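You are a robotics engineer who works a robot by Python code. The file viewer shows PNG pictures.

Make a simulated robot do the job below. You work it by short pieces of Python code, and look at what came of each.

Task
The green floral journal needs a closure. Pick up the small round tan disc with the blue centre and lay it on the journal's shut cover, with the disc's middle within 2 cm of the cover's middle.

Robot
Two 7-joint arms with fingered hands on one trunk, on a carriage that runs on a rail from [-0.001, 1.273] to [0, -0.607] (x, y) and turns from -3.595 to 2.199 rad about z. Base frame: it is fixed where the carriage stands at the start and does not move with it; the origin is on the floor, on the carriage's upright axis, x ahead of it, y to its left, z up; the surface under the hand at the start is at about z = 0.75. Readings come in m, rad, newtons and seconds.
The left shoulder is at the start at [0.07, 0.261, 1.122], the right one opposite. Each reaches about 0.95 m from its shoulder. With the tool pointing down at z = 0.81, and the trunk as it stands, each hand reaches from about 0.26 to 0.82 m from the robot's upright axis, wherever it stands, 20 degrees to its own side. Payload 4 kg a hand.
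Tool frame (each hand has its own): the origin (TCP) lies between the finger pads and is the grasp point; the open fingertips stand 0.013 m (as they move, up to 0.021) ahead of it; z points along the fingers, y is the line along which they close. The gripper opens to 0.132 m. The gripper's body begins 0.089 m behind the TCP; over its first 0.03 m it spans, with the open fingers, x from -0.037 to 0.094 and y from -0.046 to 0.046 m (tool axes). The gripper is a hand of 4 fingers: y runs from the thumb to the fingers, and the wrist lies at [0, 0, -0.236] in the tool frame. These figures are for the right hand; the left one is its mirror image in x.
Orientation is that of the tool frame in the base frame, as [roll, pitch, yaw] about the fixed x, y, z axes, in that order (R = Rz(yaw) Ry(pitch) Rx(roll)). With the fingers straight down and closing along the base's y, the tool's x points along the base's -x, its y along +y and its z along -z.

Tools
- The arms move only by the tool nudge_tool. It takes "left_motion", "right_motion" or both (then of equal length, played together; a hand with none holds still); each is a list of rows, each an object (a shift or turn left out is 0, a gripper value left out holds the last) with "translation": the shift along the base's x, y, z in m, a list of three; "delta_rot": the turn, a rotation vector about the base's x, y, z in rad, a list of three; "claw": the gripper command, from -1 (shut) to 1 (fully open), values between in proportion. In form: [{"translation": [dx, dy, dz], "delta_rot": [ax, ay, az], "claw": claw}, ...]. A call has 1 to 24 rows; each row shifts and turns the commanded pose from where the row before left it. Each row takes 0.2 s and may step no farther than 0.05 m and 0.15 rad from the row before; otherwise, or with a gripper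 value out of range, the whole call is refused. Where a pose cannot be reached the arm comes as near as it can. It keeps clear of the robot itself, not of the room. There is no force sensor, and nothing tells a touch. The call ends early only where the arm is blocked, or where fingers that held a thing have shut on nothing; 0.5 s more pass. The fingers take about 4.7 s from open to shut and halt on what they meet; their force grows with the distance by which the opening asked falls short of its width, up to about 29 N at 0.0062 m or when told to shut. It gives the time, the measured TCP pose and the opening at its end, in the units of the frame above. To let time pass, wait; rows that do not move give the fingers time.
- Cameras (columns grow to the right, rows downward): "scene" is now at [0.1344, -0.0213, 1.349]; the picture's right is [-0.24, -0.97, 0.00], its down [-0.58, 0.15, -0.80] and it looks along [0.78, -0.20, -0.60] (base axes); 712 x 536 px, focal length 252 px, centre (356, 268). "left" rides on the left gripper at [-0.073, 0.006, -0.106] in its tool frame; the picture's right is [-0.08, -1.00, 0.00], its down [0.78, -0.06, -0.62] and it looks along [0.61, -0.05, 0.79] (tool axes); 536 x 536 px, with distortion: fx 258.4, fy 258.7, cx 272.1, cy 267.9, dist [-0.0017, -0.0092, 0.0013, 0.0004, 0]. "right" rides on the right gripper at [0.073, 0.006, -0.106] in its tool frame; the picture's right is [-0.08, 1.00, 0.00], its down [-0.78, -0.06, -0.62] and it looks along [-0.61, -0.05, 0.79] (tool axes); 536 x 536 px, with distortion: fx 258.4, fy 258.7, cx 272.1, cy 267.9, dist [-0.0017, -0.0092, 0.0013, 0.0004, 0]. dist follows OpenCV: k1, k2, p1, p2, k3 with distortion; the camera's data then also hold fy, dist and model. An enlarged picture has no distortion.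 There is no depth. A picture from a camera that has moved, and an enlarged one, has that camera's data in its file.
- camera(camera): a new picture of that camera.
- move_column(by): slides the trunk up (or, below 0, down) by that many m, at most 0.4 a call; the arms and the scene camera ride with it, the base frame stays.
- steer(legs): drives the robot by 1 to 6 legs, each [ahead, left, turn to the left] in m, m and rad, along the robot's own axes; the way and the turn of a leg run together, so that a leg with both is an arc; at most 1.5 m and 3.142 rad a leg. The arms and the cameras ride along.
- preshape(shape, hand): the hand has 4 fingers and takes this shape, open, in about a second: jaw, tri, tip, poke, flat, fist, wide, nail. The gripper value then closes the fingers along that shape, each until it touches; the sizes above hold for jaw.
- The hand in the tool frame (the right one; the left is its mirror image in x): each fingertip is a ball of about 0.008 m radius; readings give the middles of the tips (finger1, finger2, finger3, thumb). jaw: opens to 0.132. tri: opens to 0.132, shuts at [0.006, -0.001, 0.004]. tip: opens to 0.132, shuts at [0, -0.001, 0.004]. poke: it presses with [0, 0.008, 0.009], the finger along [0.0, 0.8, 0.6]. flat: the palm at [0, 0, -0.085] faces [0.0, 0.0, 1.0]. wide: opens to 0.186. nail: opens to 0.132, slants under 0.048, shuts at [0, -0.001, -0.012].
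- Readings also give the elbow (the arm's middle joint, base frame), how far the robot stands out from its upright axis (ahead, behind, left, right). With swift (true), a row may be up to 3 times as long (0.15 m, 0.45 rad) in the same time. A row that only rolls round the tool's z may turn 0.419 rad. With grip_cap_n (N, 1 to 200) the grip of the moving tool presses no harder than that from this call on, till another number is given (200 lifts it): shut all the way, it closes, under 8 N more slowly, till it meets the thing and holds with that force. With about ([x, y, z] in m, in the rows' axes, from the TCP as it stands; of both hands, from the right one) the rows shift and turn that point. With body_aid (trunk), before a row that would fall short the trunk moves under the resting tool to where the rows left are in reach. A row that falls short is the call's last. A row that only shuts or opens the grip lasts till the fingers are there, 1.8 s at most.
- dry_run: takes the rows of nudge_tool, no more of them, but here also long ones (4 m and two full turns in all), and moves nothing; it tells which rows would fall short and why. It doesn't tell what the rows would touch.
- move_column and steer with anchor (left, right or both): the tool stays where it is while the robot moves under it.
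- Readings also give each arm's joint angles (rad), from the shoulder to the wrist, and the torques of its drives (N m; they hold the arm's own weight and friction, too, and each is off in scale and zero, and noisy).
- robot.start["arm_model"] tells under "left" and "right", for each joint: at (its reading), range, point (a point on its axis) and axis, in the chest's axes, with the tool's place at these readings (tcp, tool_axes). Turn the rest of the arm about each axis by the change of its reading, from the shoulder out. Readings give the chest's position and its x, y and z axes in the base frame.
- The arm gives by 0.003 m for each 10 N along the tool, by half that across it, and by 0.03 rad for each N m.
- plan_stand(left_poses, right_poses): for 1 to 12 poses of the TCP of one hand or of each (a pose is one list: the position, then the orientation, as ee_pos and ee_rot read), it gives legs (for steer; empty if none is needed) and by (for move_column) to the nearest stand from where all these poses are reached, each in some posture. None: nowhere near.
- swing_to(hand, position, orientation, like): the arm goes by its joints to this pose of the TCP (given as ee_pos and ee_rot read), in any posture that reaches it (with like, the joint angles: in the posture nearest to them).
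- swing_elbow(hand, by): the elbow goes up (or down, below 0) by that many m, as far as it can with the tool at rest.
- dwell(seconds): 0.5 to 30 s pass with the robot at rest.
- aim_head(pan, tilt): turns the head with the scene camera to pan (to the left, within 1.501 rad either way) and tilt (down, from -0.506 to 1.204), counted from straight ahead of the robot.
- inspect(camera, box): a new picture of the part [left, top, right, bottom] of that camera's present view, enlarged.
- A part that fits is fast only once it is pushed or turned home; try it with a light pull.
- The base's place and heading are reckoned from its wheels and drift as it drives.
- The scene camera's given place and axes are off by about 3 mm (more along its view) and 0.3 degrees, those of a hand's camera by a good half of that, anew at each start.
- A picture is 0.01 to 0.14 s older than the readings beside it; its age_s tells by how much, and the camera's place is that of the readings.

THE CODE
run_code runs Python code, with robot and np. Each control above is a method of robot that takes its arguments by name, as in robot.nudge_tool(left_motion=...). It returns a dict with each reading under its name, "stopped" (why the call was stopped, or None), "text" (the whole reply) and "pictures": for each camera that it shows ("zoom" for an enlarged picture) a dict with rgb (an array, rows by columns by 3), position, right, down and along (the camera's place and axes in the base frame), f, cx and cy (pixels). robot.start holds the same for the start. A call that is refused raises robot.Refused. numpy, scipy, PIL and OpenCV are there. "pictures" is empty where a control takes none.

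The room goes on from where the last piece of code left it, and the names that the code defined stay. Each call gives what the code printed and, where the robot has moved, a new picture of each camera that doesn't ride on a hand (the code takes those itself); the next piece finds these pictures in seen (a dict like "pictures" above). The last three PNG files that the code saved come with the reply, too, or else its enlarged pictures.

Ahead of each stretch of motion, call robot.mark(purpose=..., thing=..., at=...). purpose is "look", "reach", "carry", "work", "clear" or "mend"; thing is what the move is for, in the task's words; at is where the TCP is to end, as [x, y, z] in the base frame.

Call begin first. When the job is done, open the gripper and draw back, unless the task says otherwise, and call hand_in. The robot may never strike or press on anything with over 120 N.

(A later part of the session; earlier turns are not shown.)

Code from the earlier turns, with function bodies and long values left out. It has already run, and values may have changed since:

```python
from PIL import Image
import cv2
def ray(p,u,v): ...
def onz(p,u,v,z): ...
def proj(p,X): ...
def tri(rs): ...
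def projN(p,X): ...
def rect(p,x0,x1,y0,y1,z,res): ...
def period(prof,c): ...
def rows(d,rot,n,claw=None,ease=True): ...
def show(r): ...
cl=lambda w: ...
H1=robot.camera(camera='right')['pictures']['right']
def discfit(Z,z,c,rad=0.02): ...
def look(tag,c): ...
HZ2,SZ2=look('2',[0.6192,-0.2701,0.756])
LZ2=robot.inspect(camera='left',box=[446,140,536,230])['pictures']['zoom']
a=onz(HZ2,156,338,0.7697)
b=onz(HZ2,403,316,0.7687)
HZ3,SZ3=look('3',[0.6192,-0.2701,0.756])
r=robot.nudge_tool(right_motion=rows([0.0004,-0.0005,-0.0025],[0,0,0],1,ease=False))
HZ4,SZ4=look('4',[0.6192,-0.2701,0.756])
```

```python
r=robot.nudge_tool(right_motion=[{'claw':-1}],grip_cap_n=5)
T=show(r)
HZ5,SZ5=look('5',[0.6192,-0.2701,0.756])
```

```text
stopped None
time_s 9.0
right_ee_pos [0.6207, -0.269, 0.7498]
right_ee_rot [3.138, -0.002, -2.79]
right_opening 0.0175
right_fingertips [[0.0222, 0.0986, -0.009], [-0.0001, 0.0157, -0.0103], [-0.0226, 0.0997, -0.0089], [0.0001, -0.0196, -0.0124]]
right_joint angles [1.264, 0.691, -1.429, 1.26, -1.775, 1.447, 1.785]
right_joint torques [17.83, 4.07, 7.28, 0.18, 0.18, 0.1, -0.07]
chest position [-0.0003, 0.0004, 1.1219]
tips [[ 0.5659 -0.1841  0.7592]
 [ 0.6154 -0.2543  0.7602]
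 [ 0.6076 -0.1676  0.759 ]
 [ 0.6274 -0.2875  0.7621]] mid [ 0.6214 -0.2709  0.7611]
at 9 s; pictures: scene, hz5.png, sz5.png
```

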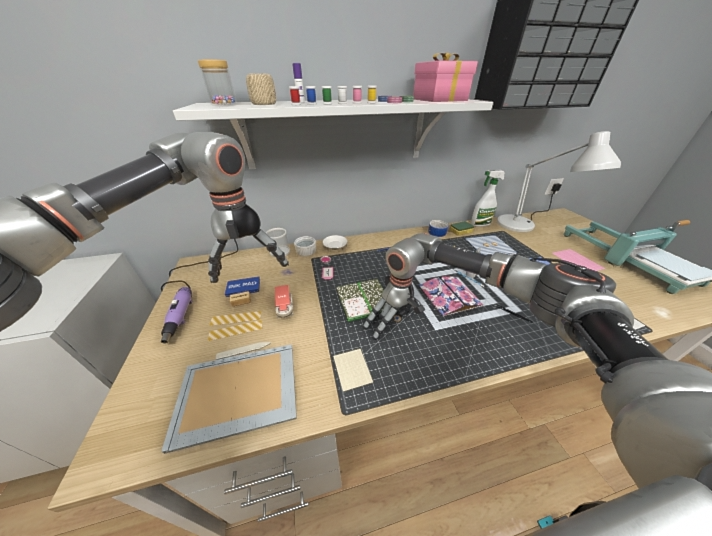

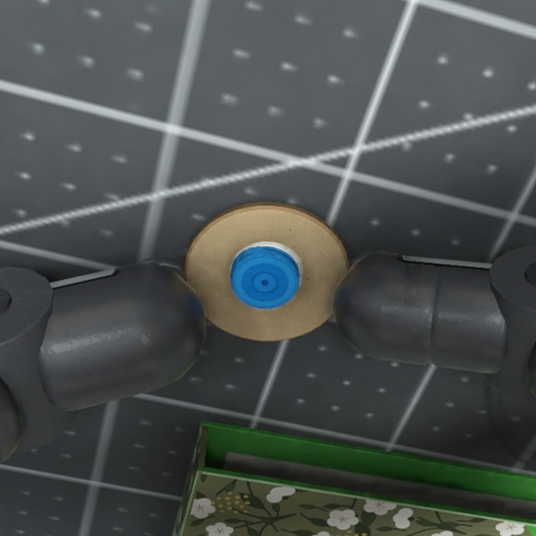

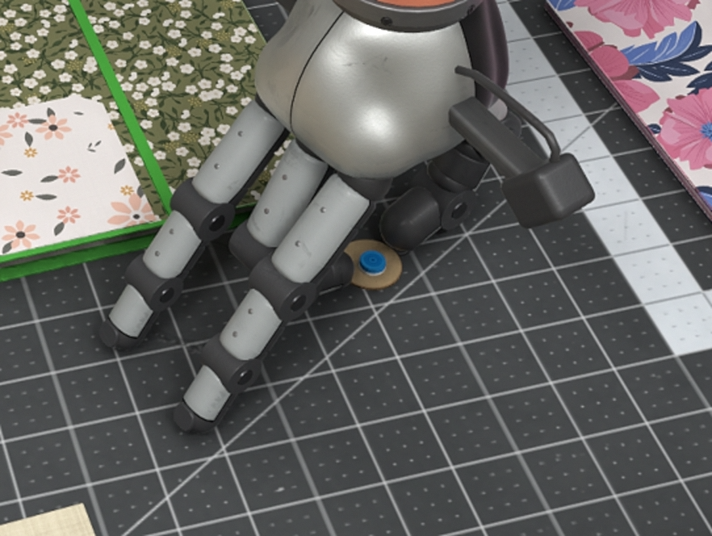

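```python
robot.mark(purpose='carry',thing='small round tan disc with the blue centre',at=[0.727,-0.197,0.765])
r=robot.nudge_tool(right_motion=[{'translation':[0,0,0.008]}]*5)
T=show(r)
HZ6,SZ6=look('6',np.array(r['right_ee_pos'])+[0,-0.001,0.006])
```

```text
stopped None
time_s 10.4
right_ee_pos [0.6211, -0.2695, 0.7901]
right_ee_rot [-3.14, -0.003, -2.791]
right_opening 0.017
right_fingertips [[0.0231, 0.0918, -0.0034], [-0.0001, 0.0157, -0.0103], [-0.0232, 0.0914, -0.0029], [0.0001, -0.0196, -0.0115]]
right_joint angles [1.316, 0.709, -1.412, 1.304, -1.756, 1.515, 1.806]
right_joint torques [19.83, 2.4, 8.66, 0.64, 0.89, 0.14, -0.05]
chest position [0.0001, 0.0003, 1.1219]
tips [[ 0.5679 -0.1912  0.7934]
 [ 0.6158 -0.2547  0.8004]
 [ 0.6115 -0.1757  0.7928]
 [ 0.6278 -0.2879  0.8016]] mid [ 0.6218 -0.2713  0.801 ]
at 10 s; pictures: scene, hz6.png, sz6.png
```

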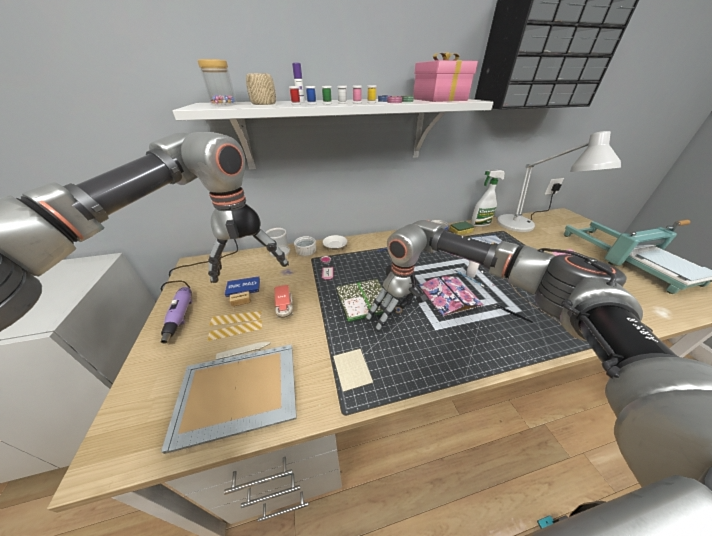

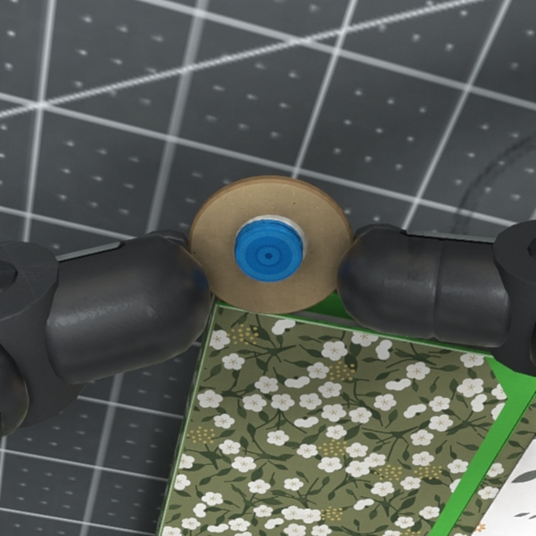

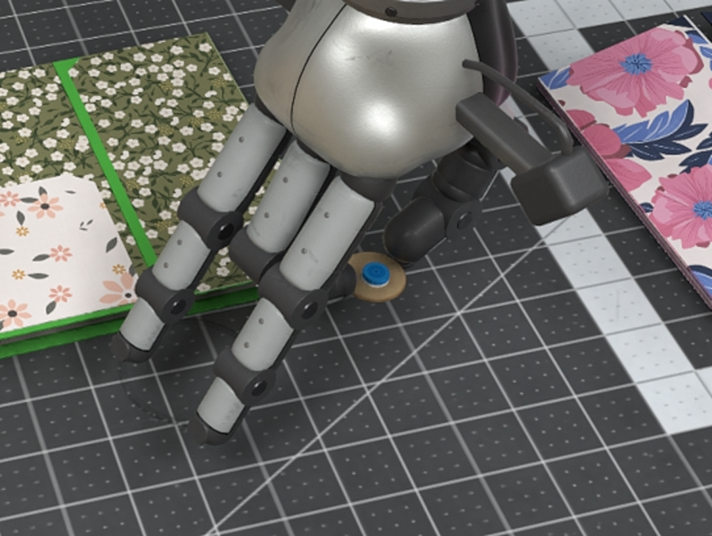

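```python
print(discfit(HZ6,0.795,[0.621,-0.27]))
p=np.array(r['right_ee_pos'])
m=rows([0.7265-p[0],-0.1962-p[1],0],[0,0,-0.31],9)+[{'translation':[0,0,0]}]
for i,dz in zip((-3,-2,-1),(-0.004,-0.007,-0.006)): m[i]['translation'][2]=dz
print(robot.dry_run(right_motion=m)['text'])
r=robot.nudge_tool(right_motion=m)
T=show(r)
HZ7,SZ7=look('7',np.array(r['right_ee_pos'])+[0,-0.001,0.006])
H7=robot.inspect(camera='right',box=[70,80,470,480])['pictures']['zoom'];Image.fromarray(H7['rgb']).save('h7.png')
```

```text
(np.float64(0.6119), np.float64(-0.274), 0.0112, 0.0213)
every row is in reach
right fingertips at the last pose, as now bent (base frame): [[0.7, -0.105, 0.774], [0.726, -0.18, 0.782], [0.746, -0.104, 0.774], [0.727, -0.216, 0.783]]
stopped None
time_s 12.8
right_ee_pos [0.727, -0.1955, 0.772]
right_ee_rot [-3.137, 0.003, -3.097]
right_opening 0.017
right_fingertips [[0.0231, 0.0918, -0.0034], [-0.0001, 0.0157, -0.0103], [-0.0232, 0.0914, -0.0029], [0.0001, -0.0196, -0.0115]]
right_joint angles [1.353, 0.286, -1.391, 0.632, -1.792, 1.468, 1.866]
right_joint torques [23.63, 1.21, 5.72, 1.68, 0.77, -0.02, 0.0]
chest position [-0.0004, -0.0007, 1.1224]
tips [[ 0.6998 -0.1048  0.7749]
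 [ 0.7264 -0.1798  0.7822]
 [ 0.7461 -0.1031  0.7745]
 [ 0.7277 -0.215   0.7836]] mid [ 0.7271 -0.1974  0.7829]
at 13 s; pictures: scene, hz7.png, sz7.png, h7.png
```

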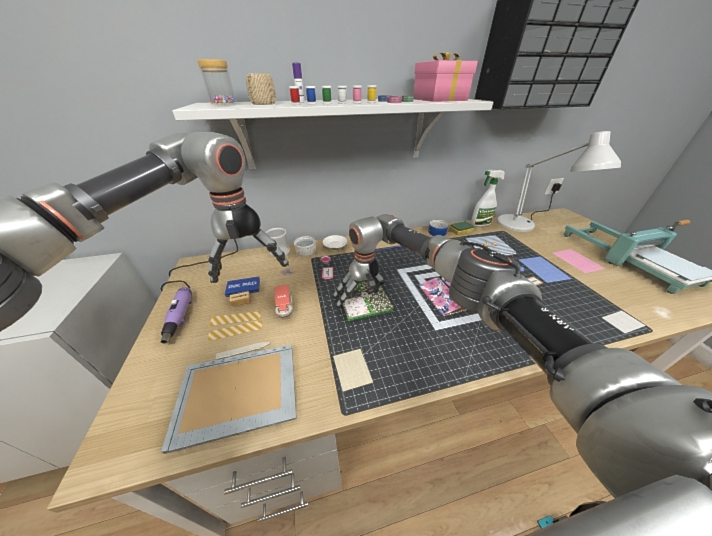

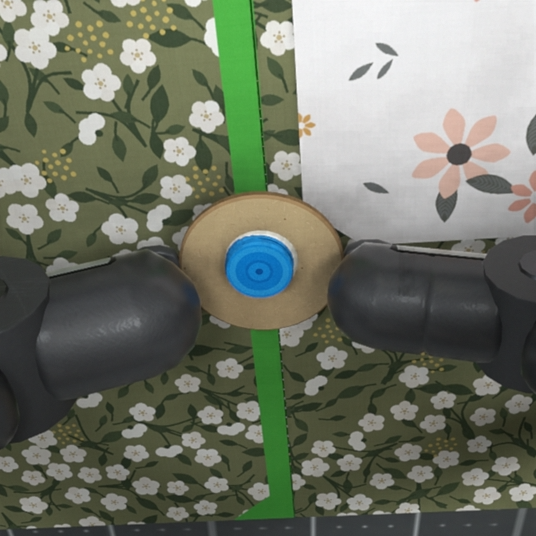

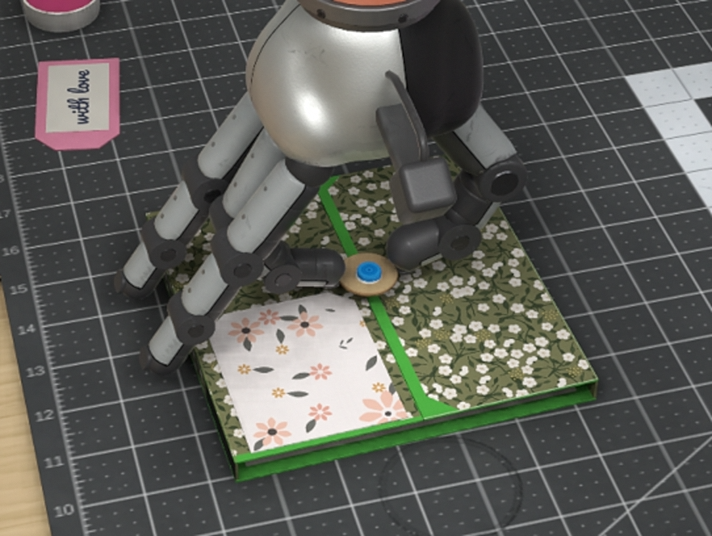

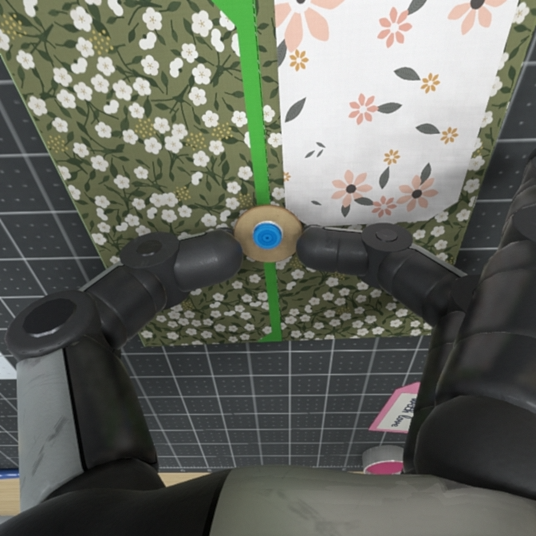

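```python
def ncc(A,B,box,zs):
    o=[]
    for z in zs:
        a=cv2.GaussianBlur(rect(A,*box,z,0.0004)[0].mean(2),(0,0),1.5);b=cv2.GaussianBlur(rect(B,*box,z,0.0004)[0].mean(2),(0,0),1.5)
        o.append((round(np.corrcoef(a.ravel(),b.ravel())[0,1],3),round(z,4)))
    return sorted(o)[-2:]
print('cover',ncc(H1,H7,(0.675,0.71,-0.25,-0.16),np.arange(0.76,0.776,0.0003)))
print('cover',ncc(HZ6,H7,(0.675,0.71,-0.26,-0.21),np.arange(0.76,0.776,0.0003)))
print('mat',ncc(H1,H7,(0.685,0.725,-0.315,-0.295),np.arange(0.746,0.762,0.0003)))
im,xs,ys=rect(H7,0.62,0.84,-0.31,-0.09,0.767,0.0004);Image.fromarray(im).save('top.png')
```

```text
cover [(np.float64(0.962), np.float64(0.7666)), (np.float64(0.962), np.float64(0.7669))]
cover [(np.float64(0.88), np.float64(0.7669)), (np.float64(0.893), np.float64(0.7666))]
mat [(np.float64(0.269), np.float64(0.7577)), (np.float64(0.272), np.float64(0.758))]
at 13 s; pictures: top.png
```

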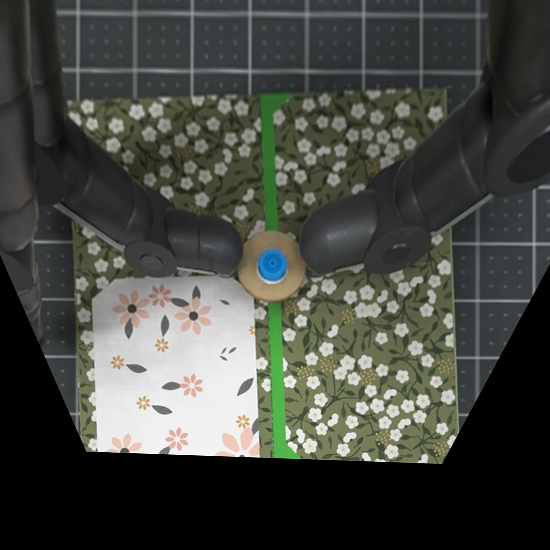

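```python
r=robot.nudge_tool(right_motion=[{'translation':[0,0,dz]} for dz in (-0.004,-0.003,-0.0012)])
T=show(r)
HZ8,SZ8=look('8',np.array(r['right_ee_pos'])+[0,-0.001,0.006])
```

```text
stopped None
time_s 13.5
right_ee_pos [0.7271, -0.1952, 0.7623]
right_ee_rot [-3.137, 0.003, -3.097]
right_opening 0.017
right_fingertips [[0.0231, 0.0918, -0.0034], [-0.0001, 0.0157, -0.0103], [-0.0232, 0.0914, -0.0029], [0.0001, -0.0196, -0.0115]]
right_joint angles [1.34, 0.281, -1.393, 0.621, -1.794, 1.454, 1.861]
right_joint torques [24.06, 1.01, 5.79, 1.66, 0.8, 0.02, -0.04]
chest position [-0.0005, -0.0006, 1.1224]
tips [[ 0.6999 -0.1045  0.7652]
 [ 0.7265 -0.1795  0.7725]
 [ 0.7462 -0.1028  0.7648]
 [ 0.7278 -0.2147  0.7739]] mid [ 0.7272 -0.1971  0.7732]
at 14 s; pictures: scene, hz8.png, sz8.png
```

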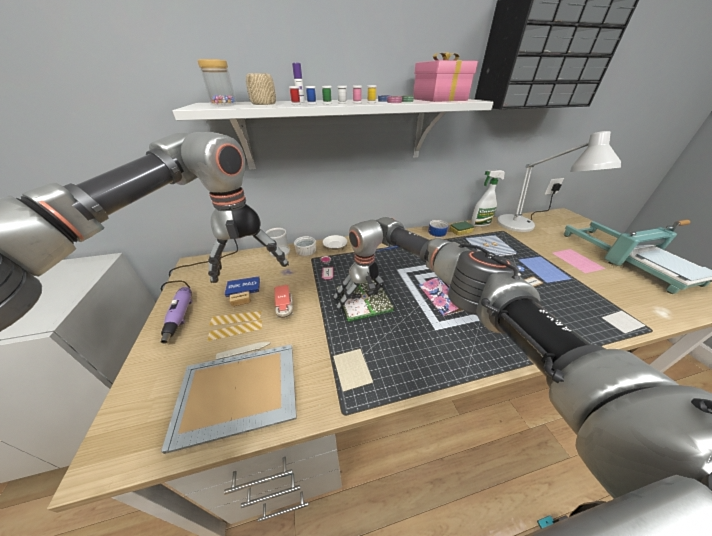

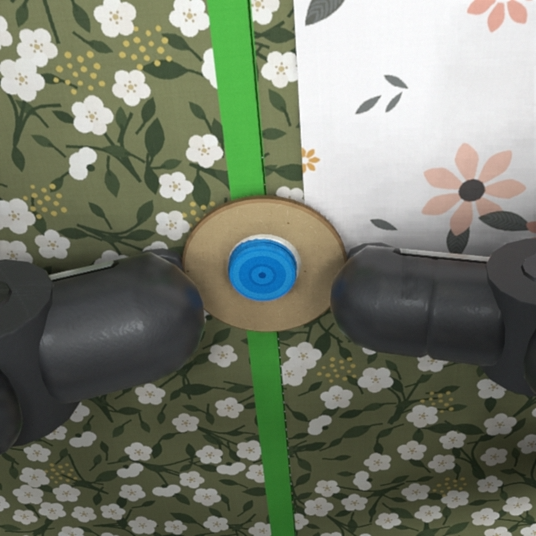

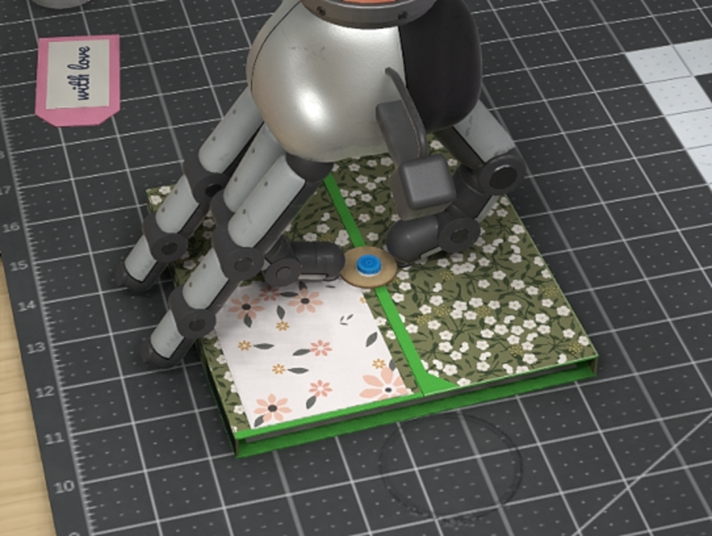

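```python
robot.mark(purpose='clear',thing='small round tan disc with the blue centre',at=[0.63,-0.30,0.95])
r=robot.nudge_tool(right_motion=[{'claw':cl(0.036)}])
T=show(r)
HZ9,SZ9=look('9',np.array(r['right_ee_pos'])+[0,-0.001,0.006])
```

```text
stopped None
time_s 15.0
right_ee_pos [0.7271, -0.1952, 0.7625]
right_ee_rot [-3.137, 0.003, -3.097]
right_opening 0.0367
right_fingertips [[0.023, 0.0995, -0.0102], [0.0002, 0.0274, -0.0112], [-0.023, 0.1006, -0.0116], [-0.0003, -0.0277, -0.0122]]
right_joint angles [1.34, 0.283, -1.393, 0.623, -1.794, 1.454, 1.861]
right_joint torques [23.62, 0.91, 5.66, 1.33, 0.83, 0.1, -0.04]
chest position [-0.0005, -0.0006, 1.1224]
tips [[ 0.6997 -0.0968  0.7722]
 [ 0.7256 -0.1678  0.7736]
 [ 0.7456 -0.0936  0.7737]
 [ 0.7286 -0.2228  0.7748]] mid [ 0.7271 -0.1953  0.7742]
at 15 s; pictures: scene, hz9.png, sz9.png
```

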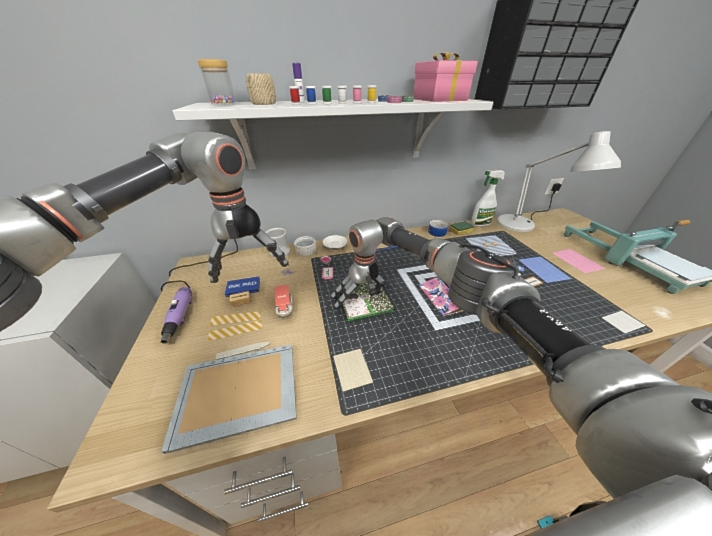

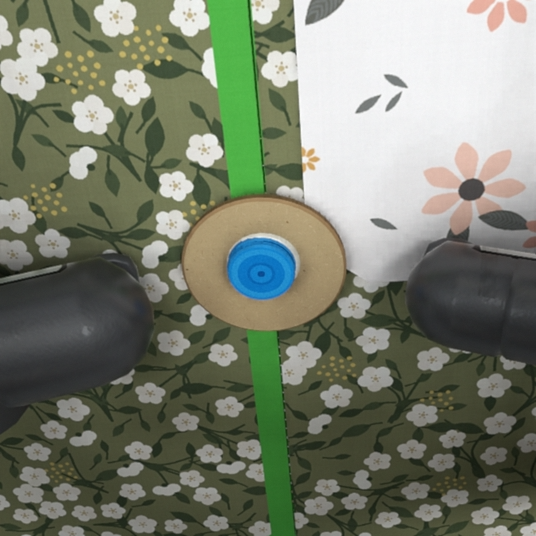

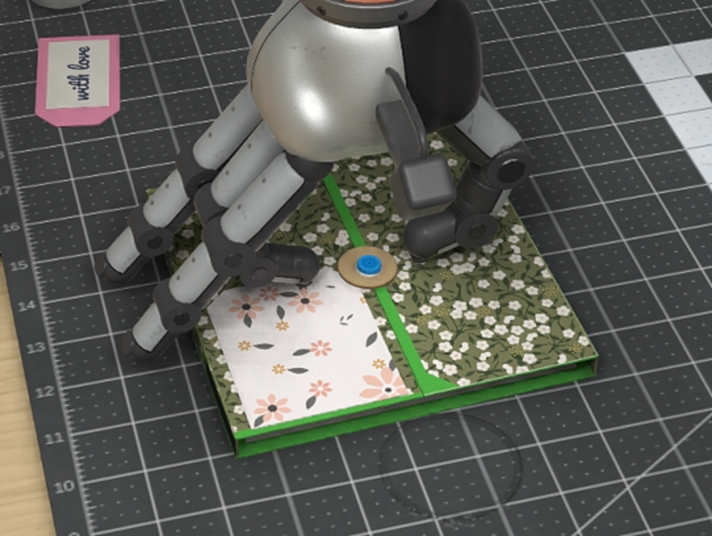

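```python
m=[{'translation':[0,0,0.008]},{'translation':[0,0,0.016]},{'translation':[0,0,0.022]}]
h=rows([-0.097,-0.105,0],[0,0,0],12,1.0)
w=np.linspace(1,0.08,12);w=w/w.sum()*0.1415
for q,dz in zip(h,w): q['translation'][2]=float(dz)
r=robot.nudge_tool(right_motion=m+h)
T=show(r)
F=robot.inspect(camera='scene',box=[320,255,430,345])['pictures']['zoom'];Image.fromarray(F['rgb']).save('f.png')
im,xs,ys=rect(F,0.62,0.84,-0.31,-0.09,0.768,0.0004);Image.fromarray(im).save('top.png')
f=F['rgb'].astype(int);mk=(f[...,2]-f[...,0]>100);mk[:,560:]=False
v,u=np.nonzero(mk);D=onz(F,u.mean(),v.mean(),0.772)
C=np.array([onz(F,a,b,0.768) for a,b in [(127,191),(369,144),(467,315),(194,375)]]).mean(0)
print(D,C,np.linalg.norm((D-C)[:2]))
```

```text
stopped None
time_s 18.3
right_ee_pos [0.629, -0.3029, 0.95]
right_ee_rot [-3.141, 0.002, -3.105]
right_opening 0.132
right_fingertips [[0.023, 0.102, -0.0116], [0.0002, 0.0736, 0.0072], [-0.0225, 0.1026, -0.0127], [0.0, -0.0764, 0.0045]]
right_joint angles [1.539, 0.747, -1.321, 1.276, -1.662, 1.782, 2.051]
right_joint torques [20.6, 0.9, 8.68, 0.15, 0.86, 0.14, -0.01]
chest position [-0.0005, -0.0007, 1.1224]
tips [[ 0.6023 -0.2018  0.9615]
 [ 0.6261 -0.2294  0.9428]
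 [ 0.6477 -0.1995  0.9627]
 [ 0.6318 -0.3793  0.9455]] mid [ 0.629  -0.3043  0.9442]
[ 0.72493713 -0.20005301  0.772     ] [ 0.72774782 -0.19797992  0.768     ] 0.0034925143499498533
at 18 s; pictures: scene, f.png, top.png
```

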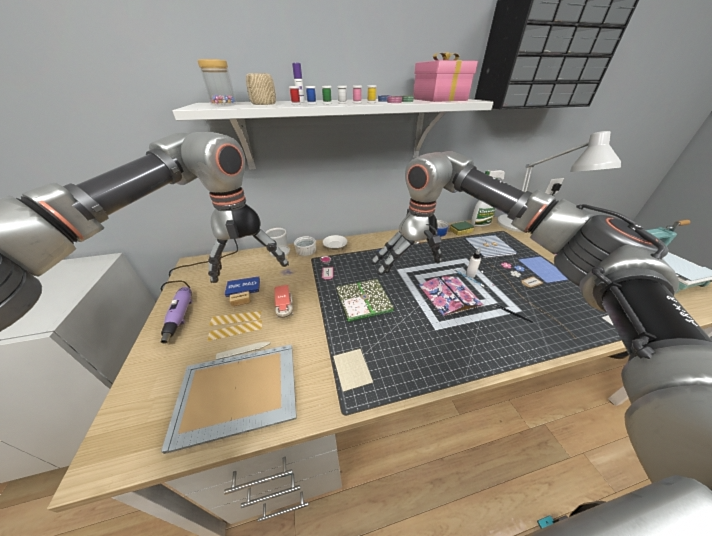

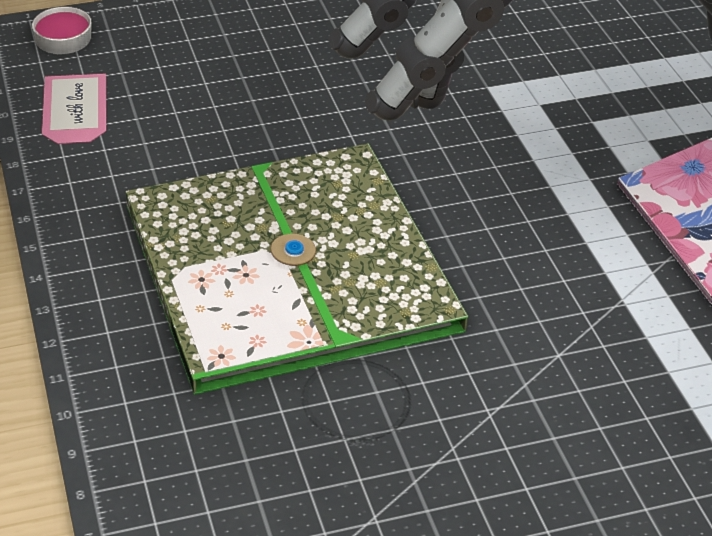

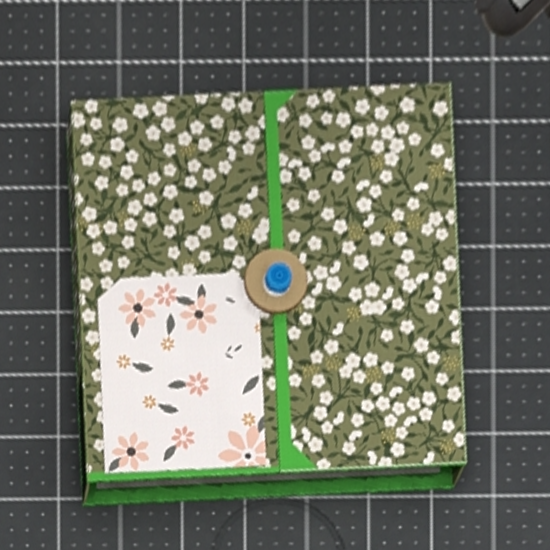

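Request:
hand_in()

```text
Handed in.
```

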